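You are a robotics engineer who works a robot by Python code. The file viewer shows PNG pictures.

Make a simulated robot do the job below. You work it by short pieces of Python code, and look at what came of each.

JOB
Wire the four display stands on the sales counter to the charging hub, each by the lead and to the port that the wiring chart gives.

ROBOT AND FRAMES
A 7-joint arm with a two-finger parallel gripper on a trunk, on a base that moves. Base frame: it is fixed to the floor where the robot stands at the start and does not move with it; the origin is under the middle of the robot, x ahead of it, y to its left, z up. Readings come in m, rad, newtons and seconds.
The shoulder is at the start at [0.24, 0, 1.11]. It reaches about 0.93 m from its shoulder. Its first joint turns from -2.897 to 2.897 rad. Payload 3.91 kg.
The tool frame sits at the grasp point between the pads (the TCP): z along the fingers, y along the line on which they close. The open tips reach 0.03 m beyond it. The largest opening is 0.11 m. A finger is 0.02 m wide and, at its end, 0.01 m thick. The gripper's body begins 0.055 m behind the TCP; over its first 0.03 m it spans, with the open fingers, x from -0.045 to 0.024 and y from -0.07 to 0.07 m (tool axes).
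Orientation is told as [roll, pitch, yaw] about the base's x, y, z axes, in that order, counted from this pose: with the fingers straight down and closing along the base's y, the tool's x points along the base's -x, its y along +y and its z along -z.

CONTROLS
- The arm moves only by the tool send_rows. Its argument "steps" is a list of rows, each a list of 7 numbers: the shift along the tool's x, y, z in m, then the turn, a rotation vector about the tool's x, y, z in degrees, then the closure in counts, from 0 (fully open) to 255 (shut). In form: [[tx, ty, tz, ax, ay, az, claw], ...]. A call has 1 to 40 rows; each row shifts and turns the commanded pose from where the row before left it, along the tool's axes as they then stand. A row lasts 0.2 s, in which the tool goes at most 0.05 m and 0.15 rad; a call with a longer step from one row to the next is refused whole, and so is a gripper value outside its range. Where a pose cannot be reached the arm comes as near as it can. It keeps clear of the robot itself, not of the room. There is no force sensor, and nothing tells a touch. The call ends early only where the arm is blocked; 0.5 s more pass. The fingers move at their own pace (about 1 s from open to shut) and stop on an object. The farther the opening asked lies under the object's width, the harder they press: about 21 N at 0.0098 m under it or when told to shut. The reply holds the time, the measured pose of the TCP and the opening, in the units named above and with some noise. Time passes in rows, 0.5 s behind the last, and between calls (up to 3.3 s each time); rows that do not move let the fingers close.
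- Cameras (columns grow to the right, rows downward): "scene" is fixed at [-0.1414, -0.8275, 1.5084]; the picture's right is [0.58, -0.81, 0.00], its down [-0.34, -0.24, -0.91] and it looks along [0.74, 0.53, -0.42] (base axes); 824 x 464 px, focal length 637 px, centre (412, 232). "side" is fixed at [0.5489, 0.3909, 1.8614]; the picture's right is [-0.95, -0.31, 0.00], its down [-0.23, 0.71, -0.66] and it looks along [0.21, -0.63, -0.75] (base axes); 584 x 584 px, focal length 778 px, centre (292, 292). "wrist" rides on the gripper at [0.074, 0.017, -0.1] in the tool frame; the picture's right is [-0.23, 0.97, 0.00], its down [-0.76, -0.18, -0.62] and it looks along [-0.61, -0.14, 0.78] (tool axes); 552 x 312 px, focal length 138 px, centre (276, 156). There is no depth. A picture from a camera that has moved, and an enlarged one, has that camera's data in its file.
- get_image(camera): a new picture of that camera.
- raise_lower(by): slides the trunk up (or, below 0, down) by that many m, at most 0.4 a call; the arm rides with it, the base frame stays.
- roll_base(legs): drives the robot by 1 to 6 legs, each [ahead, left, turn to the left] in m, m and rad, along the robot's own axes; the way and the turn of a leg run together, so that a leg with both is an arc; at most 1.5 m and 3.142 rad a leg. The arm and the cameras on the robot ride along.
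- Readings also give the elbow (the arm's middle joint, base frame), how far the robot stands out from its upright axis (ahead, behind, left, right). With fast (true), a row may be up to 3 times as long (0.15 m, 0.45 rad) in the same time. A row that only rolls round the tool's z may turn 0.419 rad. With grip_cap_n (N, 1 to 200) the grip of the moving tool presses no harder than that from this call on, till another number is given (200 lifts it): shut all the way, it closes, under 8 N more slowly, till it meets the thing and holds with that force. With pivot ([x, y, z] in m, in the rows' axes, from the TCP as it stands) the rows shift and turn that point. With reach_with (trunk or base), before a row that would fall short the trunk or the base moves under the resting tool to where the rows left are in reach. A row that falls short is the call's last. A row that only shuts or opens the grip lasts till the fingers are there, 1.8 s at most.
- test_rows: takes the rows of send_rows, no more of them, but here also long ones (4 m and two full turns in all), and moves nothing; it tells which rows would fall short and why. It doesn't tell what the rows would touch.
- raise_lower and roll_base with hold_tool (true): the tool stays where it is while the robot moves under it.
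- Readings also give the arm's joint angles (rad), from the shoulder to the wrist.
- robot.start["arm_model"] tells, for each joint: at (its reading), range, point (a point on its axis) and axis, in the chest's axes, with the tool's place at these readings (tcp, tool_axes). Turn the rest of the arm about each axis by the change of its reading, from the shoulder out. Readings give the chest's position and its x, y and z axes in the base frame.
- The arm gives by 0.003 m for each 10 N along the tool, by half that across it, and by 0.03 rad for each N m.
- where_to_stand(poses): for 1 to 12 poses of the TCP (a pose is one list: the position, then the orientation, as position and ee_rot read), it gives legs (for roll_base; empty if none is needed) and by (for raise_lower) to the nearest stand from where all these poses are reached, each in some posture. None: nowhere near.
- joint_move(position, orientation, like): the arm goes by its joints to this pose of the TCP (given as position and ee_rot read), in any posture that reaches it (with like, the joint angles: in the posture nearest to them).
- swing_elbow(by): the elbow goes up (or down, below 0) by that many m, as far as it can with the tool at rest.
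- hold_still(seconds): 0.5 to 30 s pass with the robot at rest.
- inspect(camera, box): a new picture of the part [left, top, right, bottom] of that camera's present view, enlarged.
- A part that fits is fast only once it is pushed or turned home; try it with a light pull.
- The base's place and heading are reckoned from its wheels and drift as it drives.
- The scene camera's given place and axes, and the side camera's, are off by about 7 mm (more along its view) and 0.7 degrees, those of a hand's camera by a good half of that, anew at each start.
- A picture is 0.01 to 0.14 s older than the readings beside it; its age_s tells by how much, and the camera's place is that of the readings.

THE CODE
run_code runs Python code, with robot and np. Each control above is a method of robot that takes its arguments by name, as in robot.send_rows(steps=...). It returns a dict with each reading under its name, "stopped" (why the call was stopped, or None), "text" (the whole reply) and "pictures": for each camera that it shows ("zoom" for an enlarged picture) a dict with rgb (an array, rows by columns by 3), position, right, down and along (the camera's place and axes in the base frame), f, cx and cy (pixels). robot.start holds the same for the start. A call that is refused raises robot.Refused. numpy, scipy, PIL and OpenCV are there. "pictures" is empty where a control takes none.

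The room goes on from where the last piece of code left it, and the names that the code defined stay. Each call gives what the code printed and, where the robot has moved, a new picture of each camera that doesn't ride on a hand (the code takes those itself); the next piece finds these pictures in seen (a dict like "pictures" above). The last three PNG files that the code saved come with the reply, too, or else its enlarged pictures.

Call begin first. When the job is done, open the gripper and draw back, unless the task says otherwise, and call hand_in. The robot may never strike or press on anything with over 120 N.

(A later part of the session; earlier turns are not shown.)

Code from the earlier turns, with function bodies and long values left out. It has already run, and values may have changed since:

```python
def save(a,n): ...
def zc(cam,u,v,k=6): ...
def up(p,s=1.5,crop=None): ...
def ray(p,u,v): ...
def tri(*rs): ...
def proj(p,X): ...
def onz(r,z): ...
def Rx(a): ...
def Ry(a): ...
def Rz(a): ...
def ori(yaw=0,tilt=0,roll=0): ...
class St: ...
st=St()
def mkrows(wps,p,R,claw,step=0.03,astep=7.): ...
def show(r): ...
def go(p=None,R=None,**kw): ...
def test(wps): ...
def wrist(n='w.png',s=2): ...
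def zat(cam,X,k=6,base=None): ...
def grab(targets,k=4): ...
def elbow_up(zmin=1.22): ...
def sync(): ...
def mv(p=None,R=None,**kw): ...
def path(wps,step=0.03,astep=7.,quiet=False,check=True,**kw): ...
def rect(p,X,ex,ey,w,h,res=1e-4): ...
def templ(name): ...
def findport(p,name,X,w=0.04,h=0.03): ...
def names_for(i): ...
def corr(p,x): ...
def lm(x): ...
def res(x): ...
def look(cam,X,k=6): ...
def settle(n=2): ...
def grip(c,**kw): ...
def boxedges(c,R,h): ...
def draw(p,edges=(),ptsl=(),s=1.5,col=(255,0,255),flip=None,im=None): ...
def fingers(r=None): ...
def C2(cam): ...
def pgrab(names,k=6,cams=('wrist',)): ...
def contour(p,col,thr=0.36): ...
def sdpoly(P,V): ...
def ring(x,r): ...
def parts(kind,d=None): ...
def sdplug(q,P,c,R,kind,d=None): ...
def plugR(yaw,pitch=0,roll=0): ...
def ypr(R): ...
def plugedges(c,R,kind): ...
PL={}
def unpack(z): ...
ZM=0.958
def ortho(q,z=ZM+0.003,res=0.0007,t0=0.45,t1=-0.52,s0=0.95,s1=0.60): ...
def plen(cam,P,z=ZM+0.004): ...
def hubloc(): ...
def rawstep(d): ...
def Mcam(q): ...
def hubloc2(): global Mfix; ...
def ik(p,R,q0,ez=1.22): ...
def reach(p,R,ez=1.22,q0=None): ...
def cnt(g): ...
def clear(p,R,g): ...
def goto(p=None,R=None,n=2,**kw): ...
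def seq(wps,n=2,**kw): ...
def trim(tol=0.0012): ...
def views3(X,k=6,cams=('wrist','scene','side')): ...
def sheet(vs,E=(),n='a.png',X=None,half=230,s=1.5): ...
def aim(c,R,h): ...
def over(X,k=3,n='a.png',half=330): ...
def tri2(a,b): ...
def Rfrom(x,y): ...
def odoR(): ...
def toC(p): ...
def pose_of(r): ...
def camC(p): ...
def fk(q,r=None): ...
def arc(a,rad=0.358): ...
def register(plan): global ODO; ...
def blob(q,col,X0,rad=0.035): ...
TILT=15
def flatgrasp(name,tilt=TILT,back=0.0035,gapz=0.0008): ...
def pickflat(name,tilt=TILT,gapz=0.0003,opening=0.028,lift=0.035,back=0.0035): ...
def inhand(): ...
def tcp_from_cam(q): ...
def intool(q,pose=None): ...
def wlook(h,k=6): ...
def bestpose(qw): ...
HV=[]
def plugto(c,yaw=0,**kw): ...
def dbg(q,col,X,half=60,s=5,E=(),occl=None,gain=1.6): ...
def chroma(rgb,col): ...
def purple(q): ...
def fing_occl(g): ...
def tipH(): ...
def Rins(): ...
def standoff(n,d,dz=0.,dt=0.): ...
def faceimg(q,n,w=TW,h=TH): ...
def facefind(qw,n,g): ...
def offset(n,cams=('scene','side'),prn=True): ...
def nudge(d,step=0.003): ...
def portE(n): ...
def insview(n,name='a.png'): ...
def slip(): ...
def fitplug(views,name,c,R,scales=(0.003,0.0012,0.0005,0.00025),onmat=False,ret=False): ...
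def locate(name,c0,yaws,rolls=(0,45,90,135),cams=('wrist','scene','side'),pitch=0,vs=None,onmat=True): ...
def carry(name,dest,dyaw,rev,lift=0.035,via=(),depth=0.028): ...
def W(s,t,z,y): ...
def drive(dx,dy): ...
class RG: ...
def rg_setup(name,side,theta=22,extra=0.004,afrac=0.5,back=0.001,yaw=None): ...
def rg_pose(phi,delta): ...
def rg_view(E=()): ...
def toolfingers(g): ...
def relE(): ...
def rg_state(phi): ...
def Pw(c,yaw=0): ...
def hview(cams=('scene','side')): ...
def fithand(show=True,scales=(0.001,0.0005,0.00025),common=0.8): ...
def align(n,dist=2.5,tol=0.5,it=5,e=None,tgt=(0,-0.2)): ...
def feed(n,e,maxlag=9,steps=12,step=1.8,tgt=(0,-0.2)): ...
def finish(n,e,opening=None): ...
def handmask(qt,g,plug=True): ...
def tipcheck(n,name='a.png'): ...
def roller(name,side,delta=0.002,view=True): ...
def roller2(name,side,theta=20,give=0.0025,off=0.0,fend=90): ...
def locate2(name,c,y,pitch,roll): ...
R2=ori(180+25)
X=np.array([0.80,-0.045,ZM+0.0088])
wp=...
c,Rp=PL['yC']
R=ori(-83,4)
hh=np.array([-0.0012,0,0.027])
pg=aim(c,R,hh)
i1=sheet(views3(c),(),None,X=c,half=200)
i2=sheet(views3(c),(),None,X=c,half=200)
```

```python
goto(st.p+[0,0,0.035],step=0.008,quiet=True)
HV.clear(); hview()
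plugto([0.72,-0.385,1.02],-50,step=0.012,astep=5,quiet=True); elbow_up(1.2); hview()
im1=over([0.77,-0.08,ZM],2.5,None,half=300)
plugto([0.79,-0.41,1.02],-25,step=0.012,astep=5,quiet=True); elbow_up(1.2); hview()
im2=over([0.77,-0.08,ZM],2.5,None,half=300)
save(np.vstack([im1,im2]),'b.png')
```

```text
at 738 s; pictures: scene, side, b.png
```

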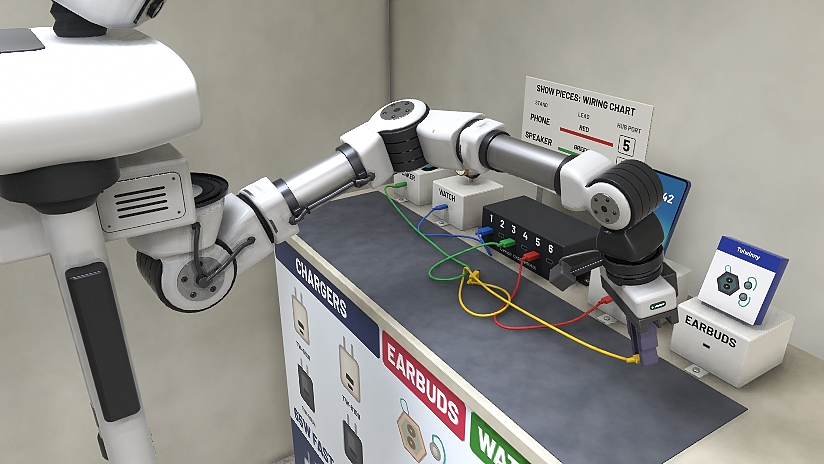

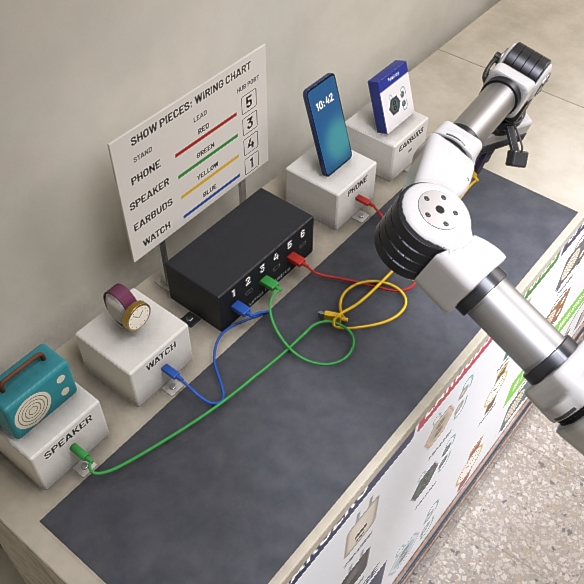

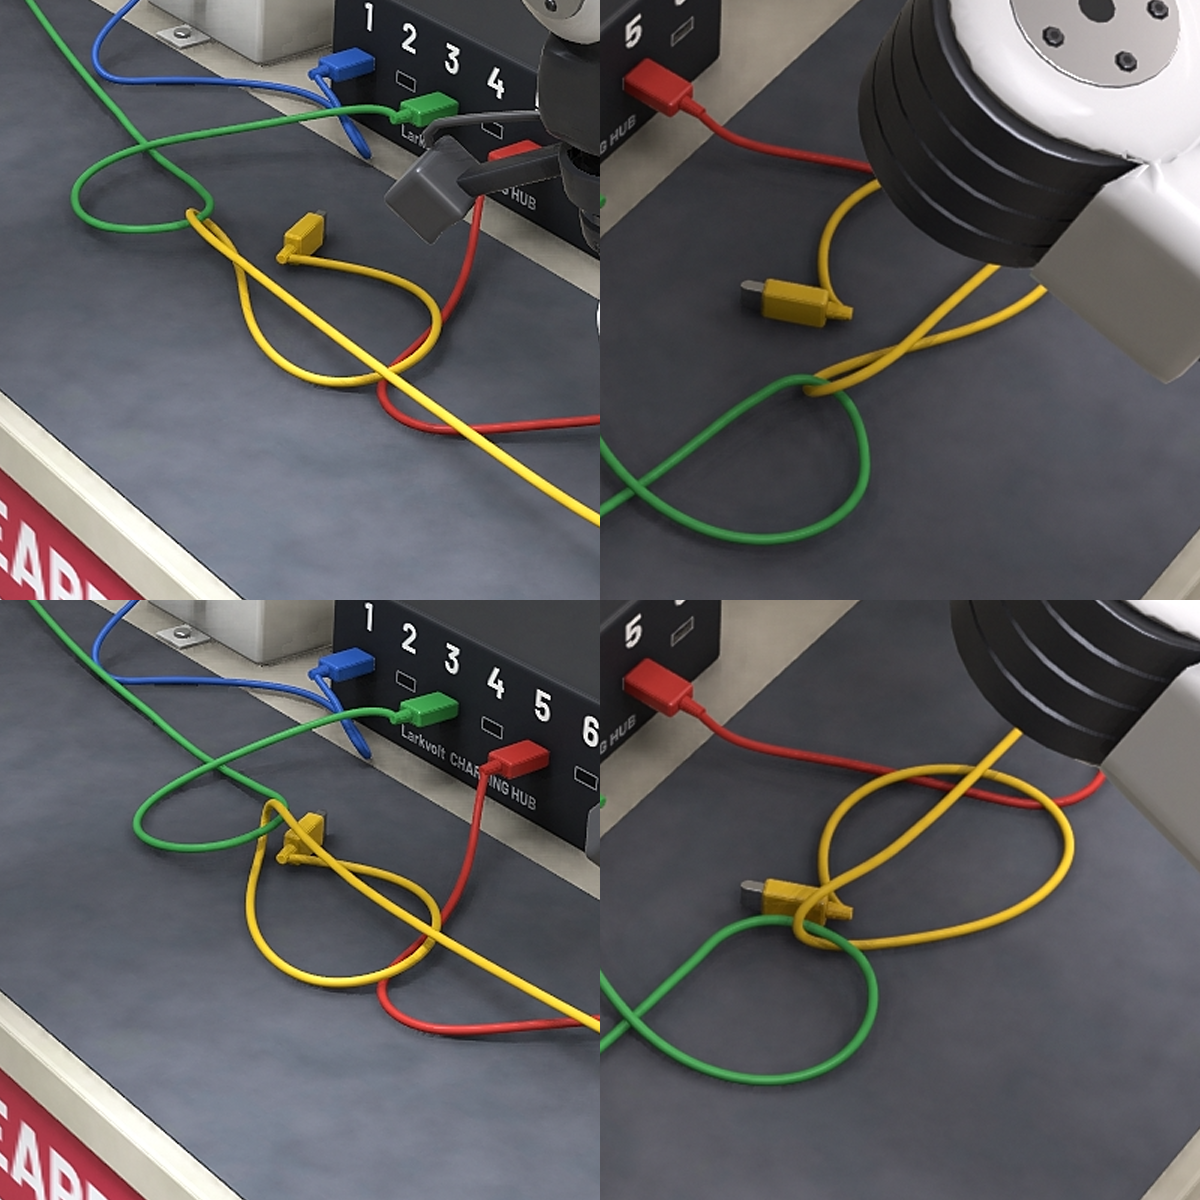

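```python
plugto([0.72,-0.41,1.015],-55,step=0.012,astep=5,quiet=True)
plugto([0.655,-0.39,1.01],-72,step=0.012,astep=5,quiet=True); elbow_up(1.2)
im1=over([0.77,-0.08,ZM],2.5,None,half=300)
plugto([0.665,-0.335,0.99],-75,step=0.012,astep=5,quiet=False)
im2=over([0.77,-0.08,ZM],2.5,None,half=300)
save(np.vstack([im1,im2]),'b.png')
```

```text
t 743.4 p [ 0.6636 -0.3252  1.0163] err mm [0.6604 1.8839 0.5306] rot err [-0.03  0.28 -0.  ] gap 0.0111 q [-0.389, 1.805, 1.415, 2.079, 1.388, 1.349, 2.735] elb [0.66 0.08 1.2 ]
at 743 s; pictures: scene, side, b.png
```

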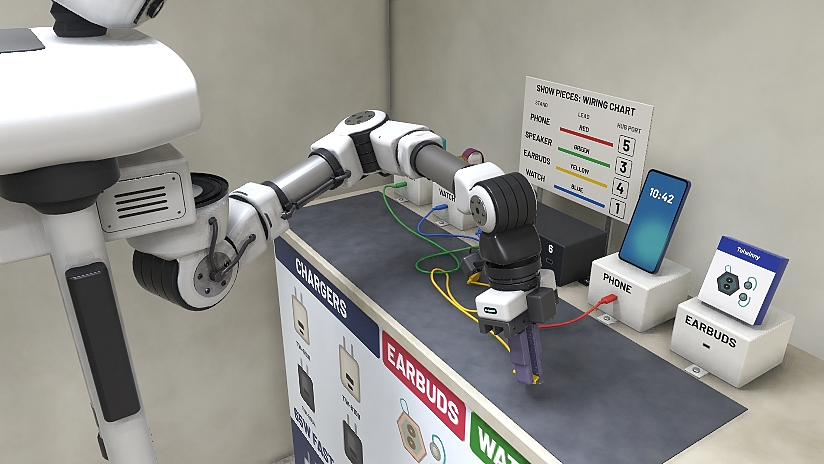

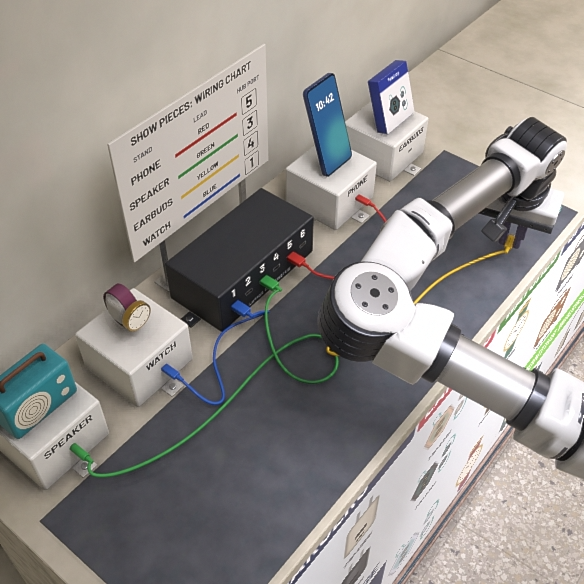

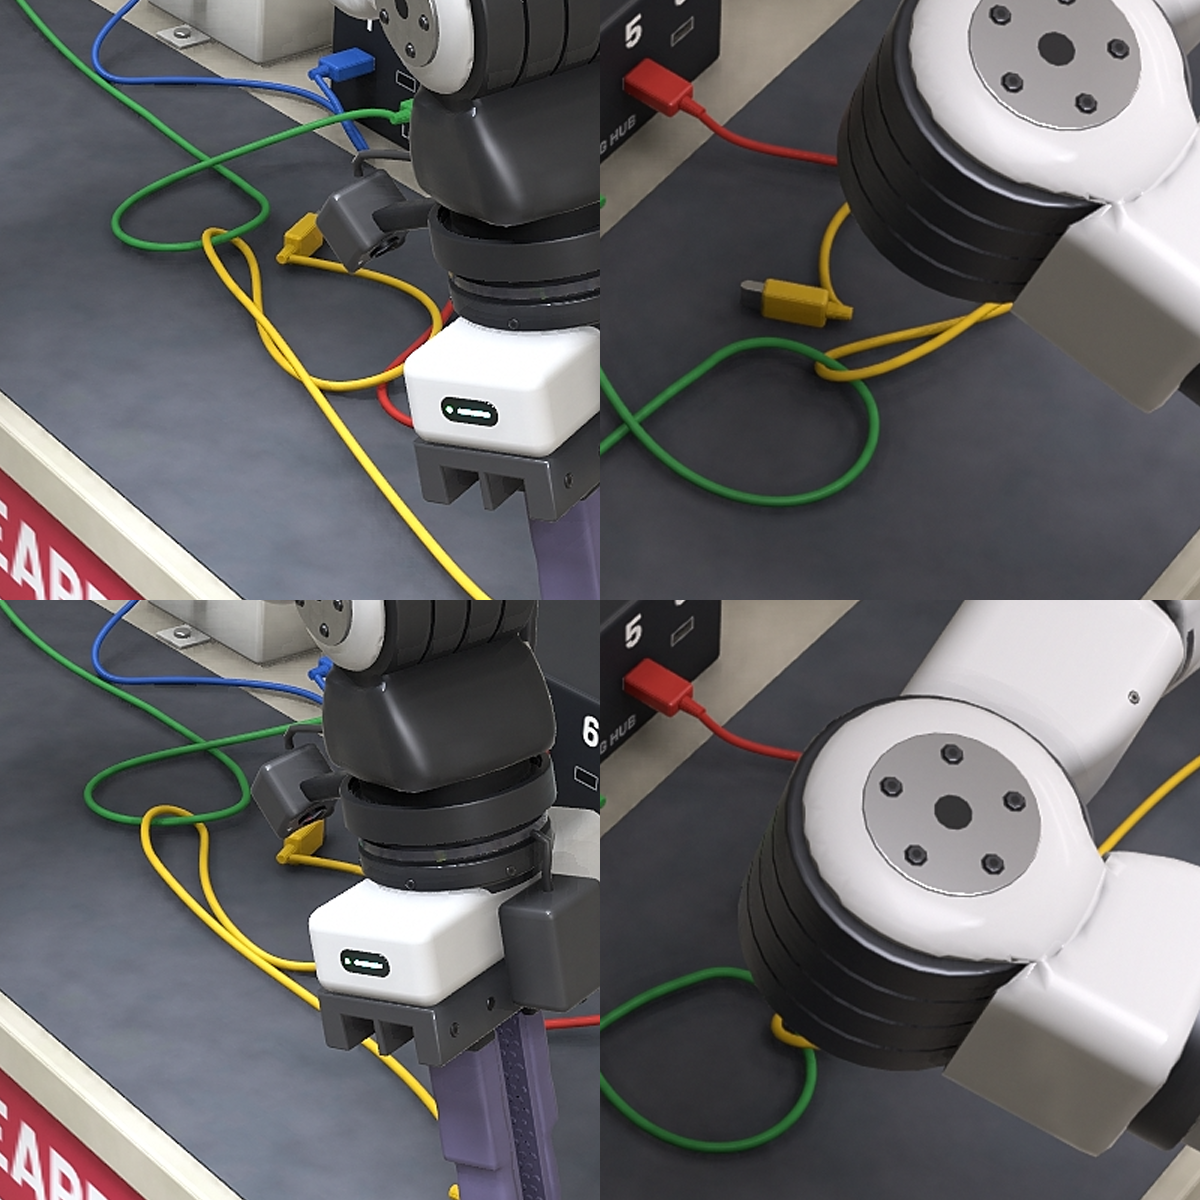

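```python
R=ori(-75,6); pg=aim([0.68,-0.335,ZM+0.0062],R,st.h); print(clear(pg,R,0.012))
goto(pg+[0,0,0.012],R,step=0.01); trim(); goto(pg,R,step=0.005); grip(cnt(0.022)); goto(st.p+[0,0,0.04],step=0.008,quiet=True)
grip(cnt(0.045))
X=np.array([0.68,-0.335,ZM+0.005]); i0=sheet(views3(X),(),None,X=X,half=200)
seq([(np.array([0.72,-0.25,1.07]),ori(-40)),(np.array([0.78,-0.10,1.07]),ori(10)),(np.array([0.795,-0.045,1.035]),ori(22))],step=0.03,astep=7); elbow_up(1.2); settle(1)
i1=locate('yA',[0.80,-0.045,ZM+0.008],[25],(90,)); save(np.vstack([i0,i1]),'a.png'); wrist()
```

```text
[  2.   85.1 104. ]
t 744.4 p [ 0.681  -0.3301  1.0046] err mm [2.0853 1.0012 1.6733] rot err [-0.17 -0.1  -0.1 ] gap 0.0111 q [-0.293, 1.829, 1.485, 1.948, 1.337, 1.452, 2.789] elb [0.67 0.05 1.21]  
t 745.1 p [ 0.6804 -0.3308  1.0026] err mm [ 1.4809  0.3419 -0.3267] rot err [-0.17 -0.1  -0.1 ] gap 0.0111 q [-0.291, 1.829, 1.487, 1.953, 1.34, 1.449, 2.784] elb [0.68 0.05 1.21]  
t 746.2 p [ 0.6803 -0.3315  0.9899] err mm [ 1.3216 -0.3614 -1.0267] rot err [-0.17 -0.1  -0.1 ] gap 0.0111 q [-0.29, 1.813, 1.51, 1.96, 1.363, 1.433, 2.78] elb [0.68 0.05 1.2 ]  
gap 0.022
gap 0.0452
t 753.4 p [ 0.7935 -0.043   1.0339] err mm [-1.4745  1.9865 -1.1   ] rot err [-0.37 -0.15  0.3 ] gap 0.0452 q [-0.92, 1.857, 1.442, 1.883, 1.257, 1.597, 1.772] elb [0.57 0.24 1.22]  
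yA [ 0.7975 -0.0468  0.9664] [25.3 -0.1 89.3] [181, 127, 0] [ 0.7 -0.6  0.1 -0.2  0.   0. ]
at 754 s; pictures: scene, side, a.png, w.png
```

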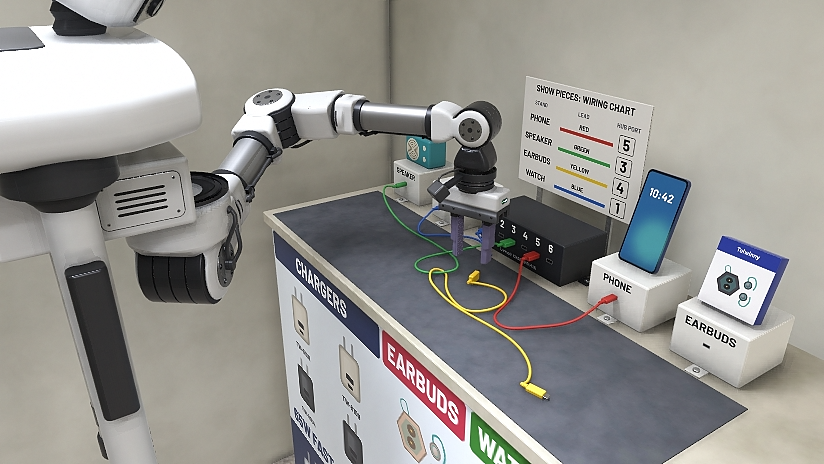

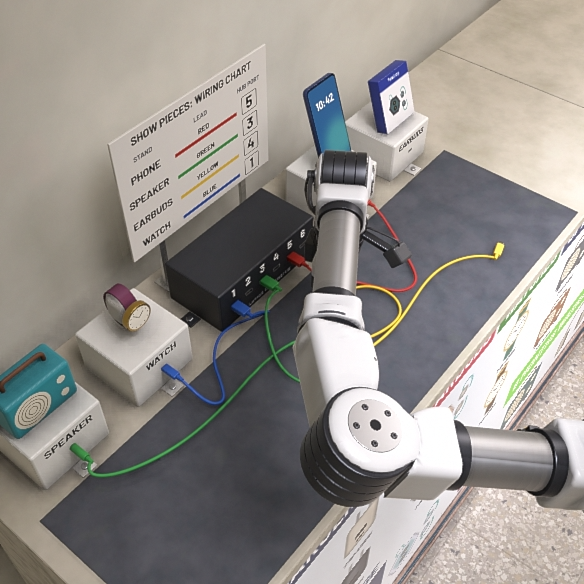

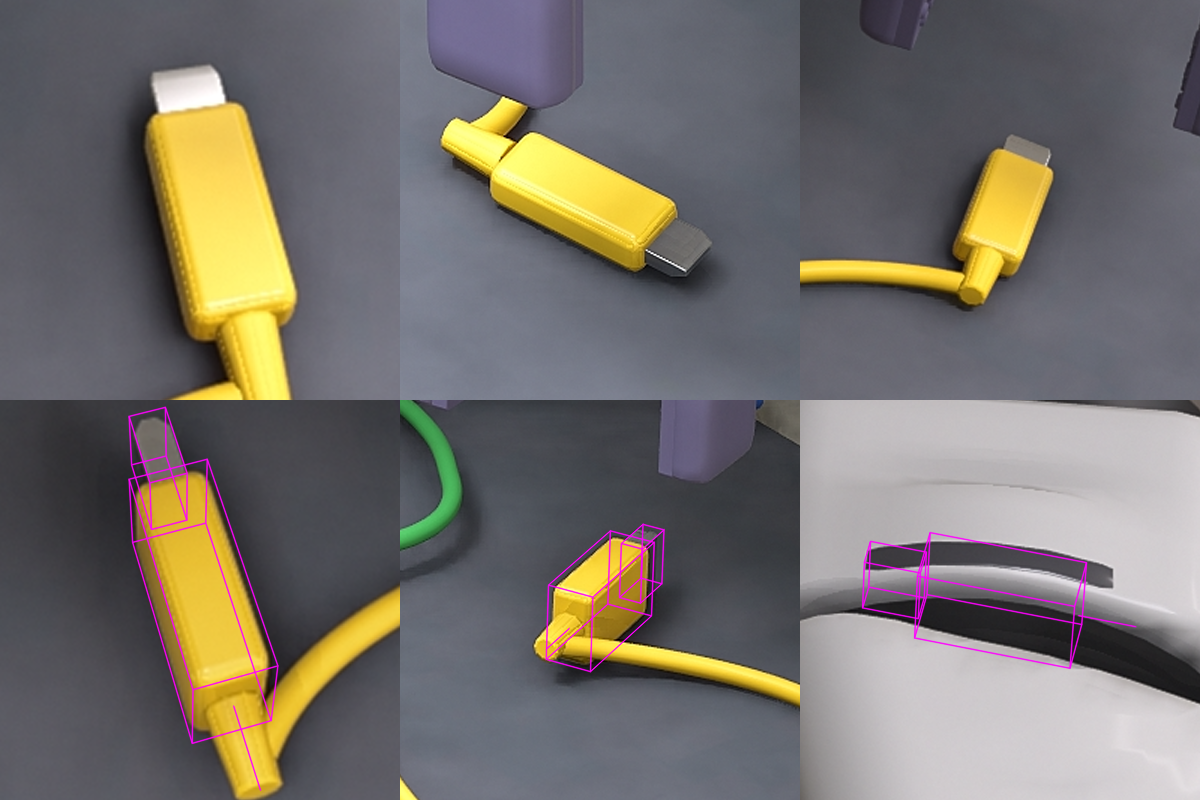

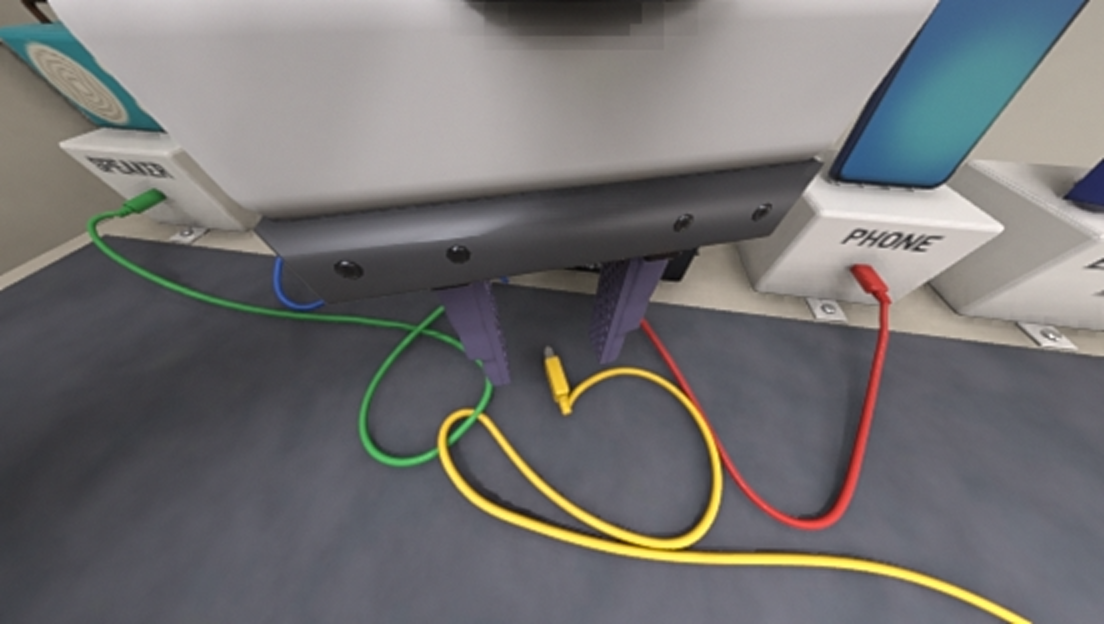

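```python
c2=roller2('yA',+1,fend=80)
```

```text
gap 0.0
t 756.2 p [ 0.791  -0.0392  1.0158] err mm [-1.9839 -1.8845  0.0701] rot err [ 0.18  0.02 -0.01] gap 0.0 q [-1.107, 1.676, 1.381, 2.018, 1.325, 1.356, 1.773] elb [0.52 0.29 1.15]  
t 758.2 p [ 0.7915 -0.0364  1.0144] err mm [-1.44    0.893  -1.3299] rot err [ 0.21  0.1  -0.01] gap 0.0 q [-1.131, 2.131, 1.665, 2.012, 0.939, 0.946, 1.99] elb [0.49 0.25 1.3 ]  
t 759.5 p [ 0.7921 -0.0351  1.0009] err mm [-0.8631  2.1842  0.1701] rot err [ 0.13 -0.   -0.01] gap 0.0 q [-1.136, 2.016, 1.621, 2.026, 1.068, 1.007, 1.916] elb [0.5  0.26 1.26]  
t 760.3 p [ 0.7922 -0.0353  1.0008] err mm [-0.7917  1.9974  2.0701] rot err [ 0.13 -0.   -0.01] gap 0.0 q [-1.134, 1.995, 1.614, 2.025, 1.087, 1.021, 1.906] elb [0.5  0.27 1.26]  
delta 0.005
t 761.9 p [ 0.788  -0.0288  1.0009] err mm [-1.0182  0.1166  2.9103] rot err [-0.33 -0.22 -0.06] gap 0.0 q [-1.162, 1.869, 1.527, 2.033, 1.182, 1.133, 1.869] elb [0.5  0.28 1.22]  
t 763.5 p [ 0.783  -0.0162  0.9919] err mm [-0.313   0.5916 -0.8933] rot err [ 0.05 -0.1  -0.01] gap 0.0 q [-1.192, 1.861, 1.539, 2.051, 1.194, 1.133, 1.885] elb [0.49 0.29 1.21]  
gap 0.0453
at 767 s; pictures: scene, side, a.png
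```

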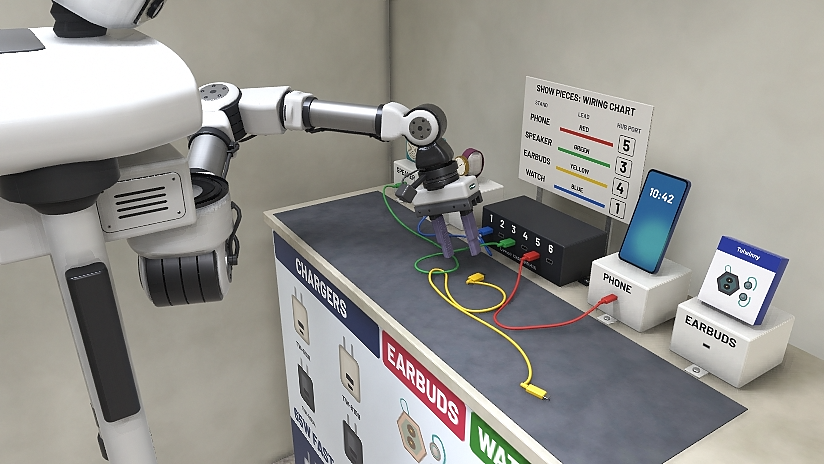

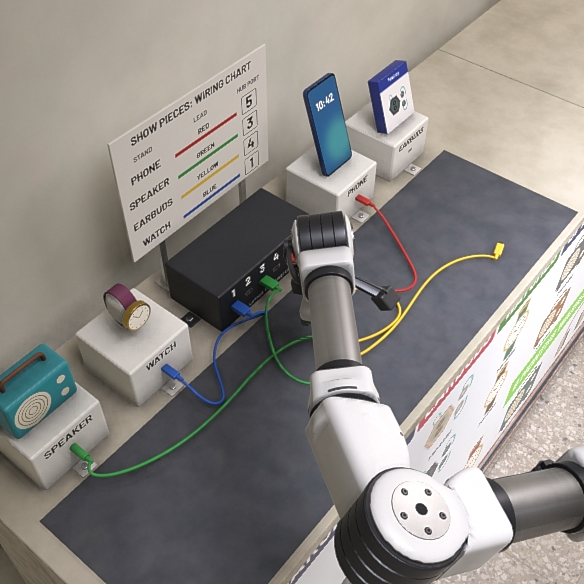

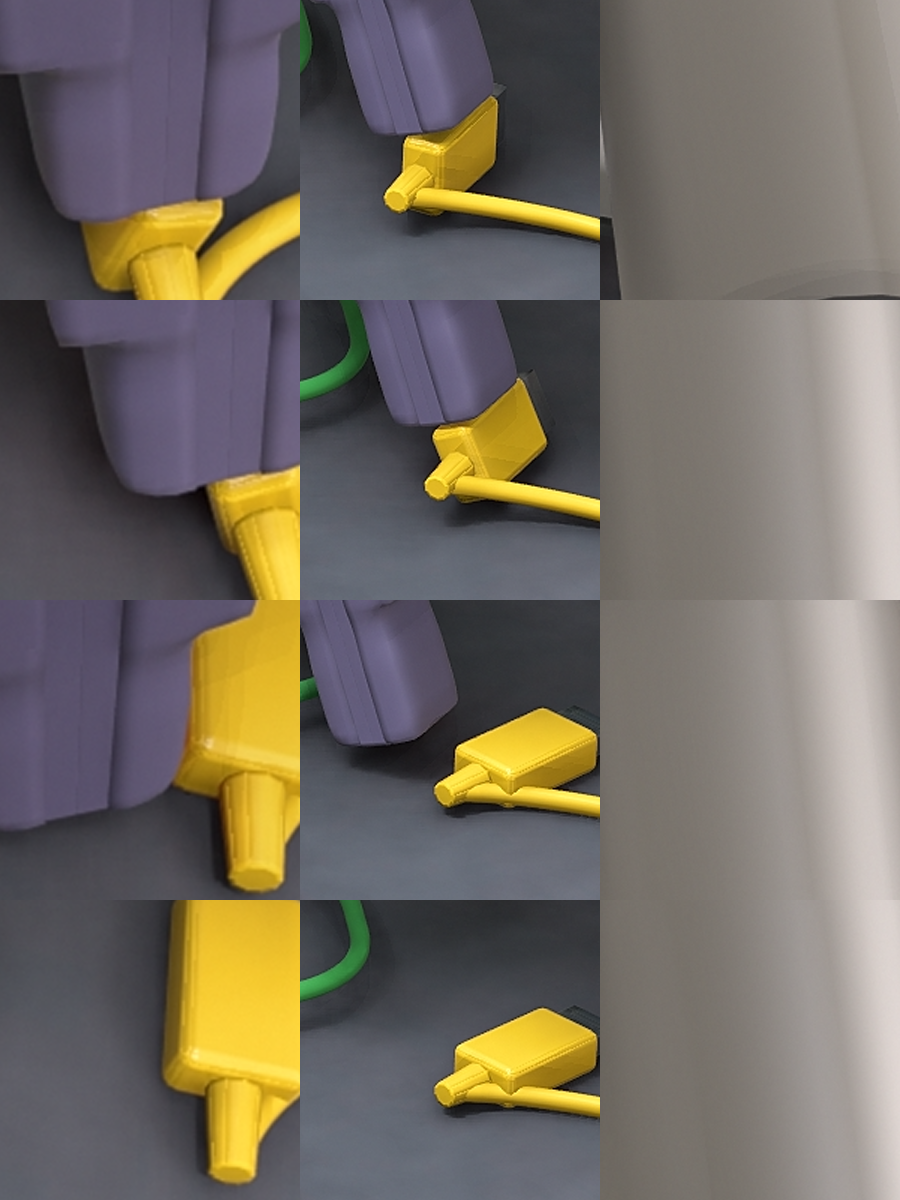

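```python
goto(np.array([0.80,-0.043,1.03]),ori(10,0,0),astep=5); elbow_up(1.2); settle(1)
im0=locate('yA',[0.80,-0.046,ZM+0.0045],[5],(0,)); save(im0,'a.png')
save(sheet(views3(PL['yA'][0],4),(),None,X=PL['yA'][0],half=280),'b.png'); wrist()
```

```text
t 768.8 p [ 0.8009 -0.0386  1.0277] err mm [ 0.9292  4.4234 -2.3   ] rot err [-0.34 -0.06  0.21] gap 0.0453 q [-0.92, 1.916, 1.501, 1.861, 1.216, 1.531, 2.021] elb [0.56 0.23 1.23]  
yA [ 0.8035 -0.0451  0.9623] [8.5 0.  0.7] [189, 133, 0] [ 0.4 -0.2  0.1 -0.3  0.   0. ]
at 769 s; pictures: scene, side, a.png, b.png, w.png
```

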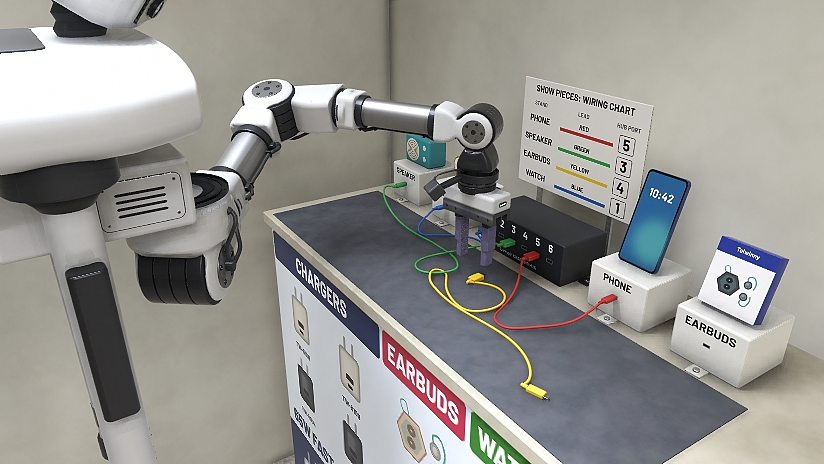

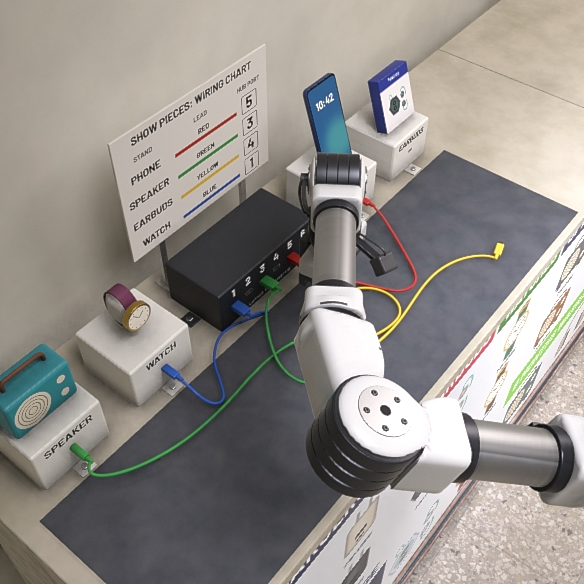

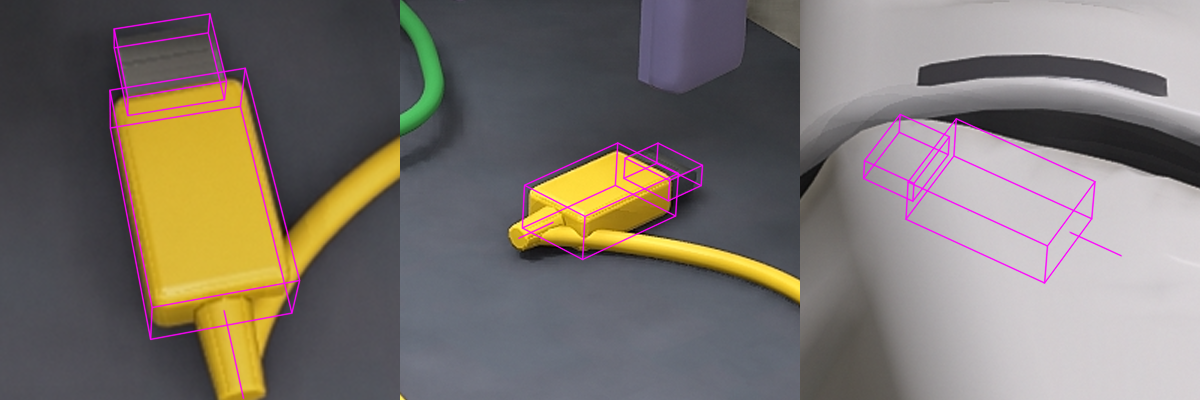

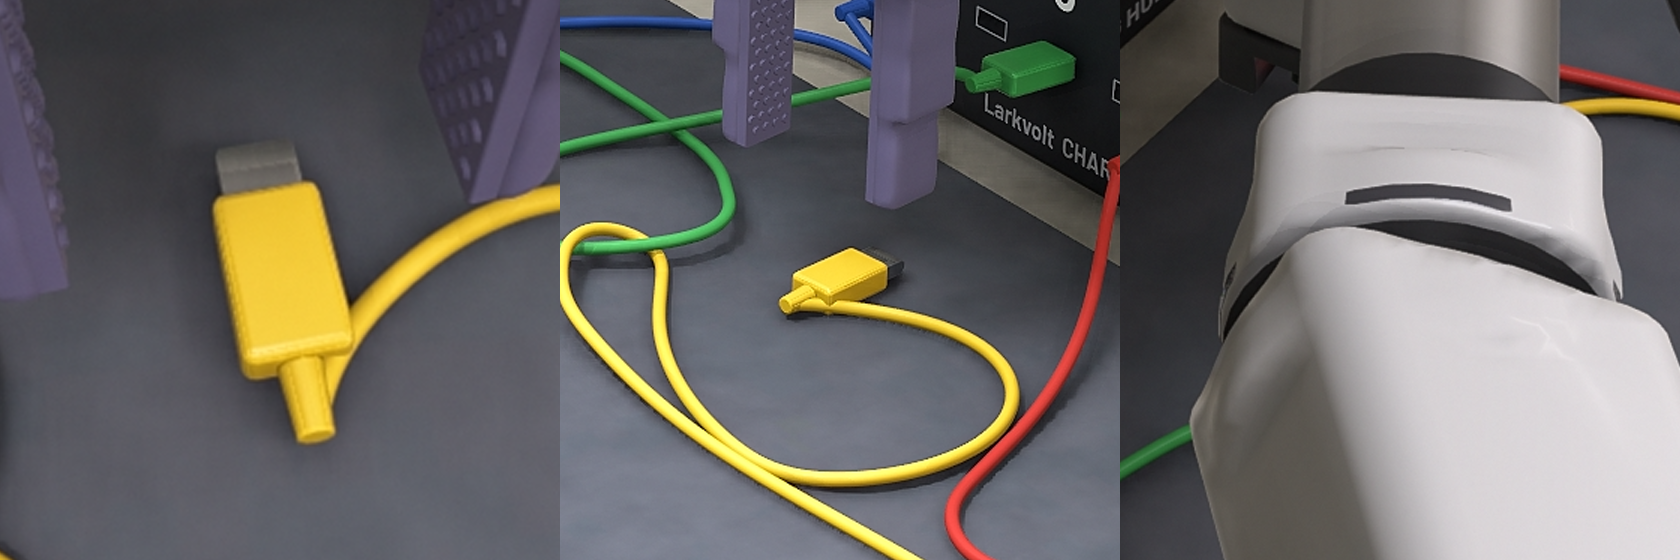

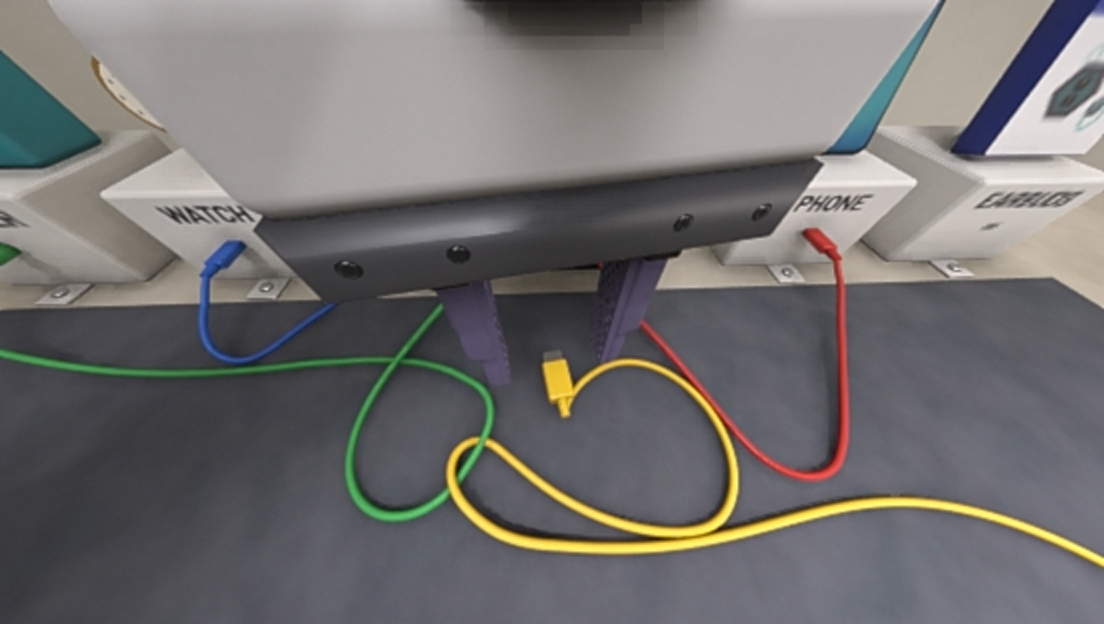

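```python
c,Rp=PL['yA']; y=ypr(Rp)[0]; R=ori(y); hh=np.array([0.0135,0,0.0275]); c=np.array([c[0],c[1],ZM+0.0045]); pg=aim(c,R,hh); print(clear(pg,R,0.021))
grip(cnt(0.0215)); goto(pg+[0,0,0.012],R,step=0.012); trim(0.0007); goto(pg,R,step=0.004)
i1=sheet(views3(c),(),None,X=c,half=200)
grip(255); goto(st.p+[0,0,0.004],step=0.004,quiet=True)
X=np.array([0.814,-0.036,ZM+0.0045]); wp=[]
for f in np.linspace(0,1,5)[1:]:
    Rf=ori(y+(55-y)*f); wp.append((aim(c+(X-c)*f+[0,0,0.004],Rf,hh),Rf))
seq(wp,step=0.008,astep=5); goto(st.p-[0,0,0.004],step=0.004)
i2=sheet(views3(X),(),None,X=X,half=200)
grip(cnt(0.022)); goto(st.p+[0,0,0.035],step=0.008,quiet=True); grip(cnt(0.04))
goto(np.array([0.807,-0.046,1.03]),ori(55,TILT),astep=5); elbow_up(1.2); settle(1)
i3=locate('yA',X,[55],(0,)); save(np.vstack([i1,i2,i3]),'a.png')
```

```text
[  2.  87. 112.]
gap 0.021
t 771.0 p [ 0.8167 -0.0414  1.0007] err mm [-0.2045  1.6913 -1.3   ] rot err [ 0.24 -0.02 -0.03] gap 0.021 q [-0.878, 1.878, 1.56, 1.824, 1.272, 1.508, 2.061] elb [0.57 0.23 1.22]  
t 771.7 p [ 0.8158 -0.0419  1.0008] err mm [-1.1028  1.2408 -1.2   ] rot err [-0.2   0.2  -0.03] gap 0.021 q [-0.88, 1.876, 1.555, 1.822, 1.264, 1.51, 2.065] elb [0.58 0.23 1.22]  
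t 772.8 p [ 0.8171 -0.0427  0.9902] err mm [0.1664 0.4413 0.2   ] rot err [-0.2   0.2  -0.03] gap 0.021 q [-0.874, 1.861, 1.576, 1.826, 1.283, 1.494, 2.059] elb [0.58 0.23 1.21]  
gap 0.0148
t 777.3 p [ 0.8219 -0.0259  0.993 ] err mm [ 0.125  -0.9182 -1.    ] rot err [-0.38  0.06 -0.04] gap 0.0147 q [-0.904, 1.871, 1.583, 1.813, 1.278, 1.485, 1.292] elb [0.57 0.23 1.22]  
t 777.9 p [ 0.8208 -0.0258  0.99  ] err mm [-0.9519 -0.9017  0.    ] rot err [-0.38  0.06 -0.04] gap 0.0147 q [-0.906, 1.868, 1.588, 1.819, 1.281, 1.48, 1.29] elb [0.57 0.23 1.21]  
gap 0.0219
gap 0.0401
t 782.5 p [ 0.8074 -0.0463  1.0288] err mm [ 0.4044 -0.2715 -1.2   ] rot err [-0.29  0.07  0.1 ] gap 0.0401 q [-0.845, 1.918, 1.501, 1.934, 1.45, 1.628, 1.093] elb [0.58 0.22 1.24]  
yA [ 0.8125 -0.0352  0.9624] [52.8 -0.4  0.6] [207, 124, 0] [ 0.4 -0.   0.1 -0.3  0.   0. ]
at 783 s; pictures: scene, side, a.png
```

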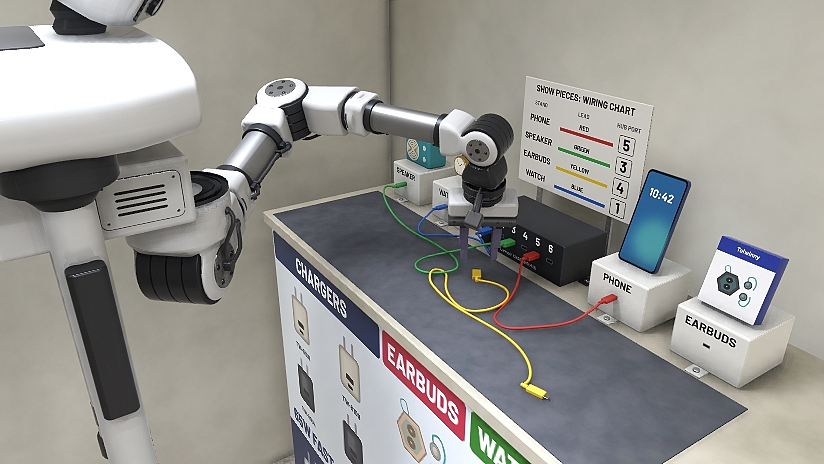

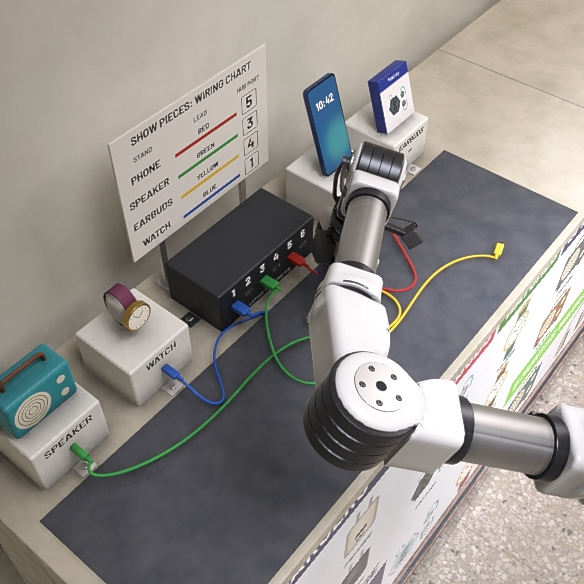

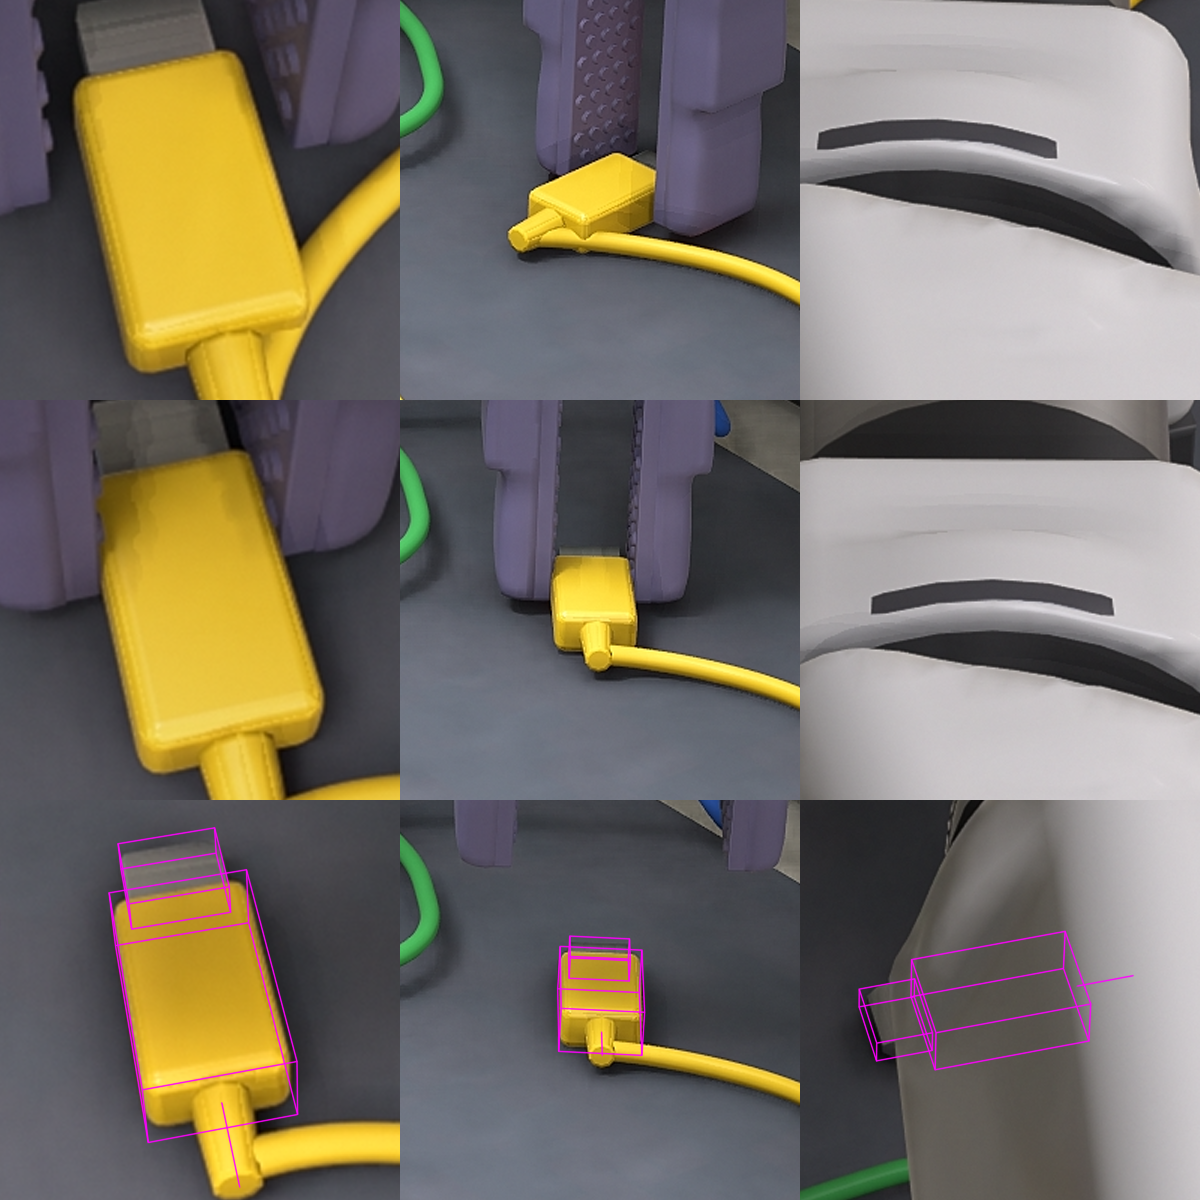

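```python
im=pickflat('yA',opening=0.025,gapz=0.0,lift=0.045); save(im,'b.png')
HV.clear(); hview()
plugto([0.83,-0.045,1.025],20,quiet=True); elbow_up(1.2); hview()
plugto([0.835,-0.049,1.03],-28,quiet=True); hview()
plugto([0.838,-0.049,1.01],0,quiet=True); hview()
fithand(); wrist()
```

```text
gap 0.0248
t 784.7 p [ 0.8072 -0.0428  1.0009] err mm [-0.5126 -1.3519 -0.666 ] rot err [-0.33  0.11  0.16] gap 0.0248 q [-0.853, 1.881, 1.546, 1.962, 1.504, 1.587, 1.115] elb [0.58 0.22 1.22]  
t 785.4 p [ 0.8077 -0.0408  1.0028] err mm [0.0011 0.6645 1.234 ] rot err [-0.33  0.11  0.16] gap 0.0248 q [-0.855, 1.883, 1.545, 1.96, 1.503, 1.588, 1.119] elb [0.58 0.22 1.22]  
t 786.5 p [ 0.8078 -0.0383  0.9894] err mm [ 0.1137  3.17   -0.166 ] rot err [ 0.01 -0.01  0.13] gap 0.0248 q [-0.853, 1.871, 1.571, 1.972, 1.531, 1.573, 1.108] elb [0.58 0.22 1.22]  
gap 0.015
t 789.0 p [ 0.8077 -0.041   1.0352] err mm [-0.0208  0.442   0.634 ] rot err [ 0.01 -0.01  0.13] gap 0.015 q [-0.86, 1.927, 1.491, 1.936, 1.45, 1.627, 1.145] elb [0.58 0.22 1.24]  
h mm [ 0.6  -0.04 27.88] ypr [ 0.6  -0.96  0.1 ] sd [0.14 0.06 0.28] true-reading [-0.37  0.27  0.49] shifts [ 0.3 -0.4 -0.   0.1  0.4  0.2 -0.2 -0.3 -0.6  0.1  0.   0.   0.3  0.3  0.1  0.4] [207, 202, 93, 16, 74, 40, 55, 0, 64, 16]
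at 794 s; pictures: scene, side, b.png, a.png, w.png
```

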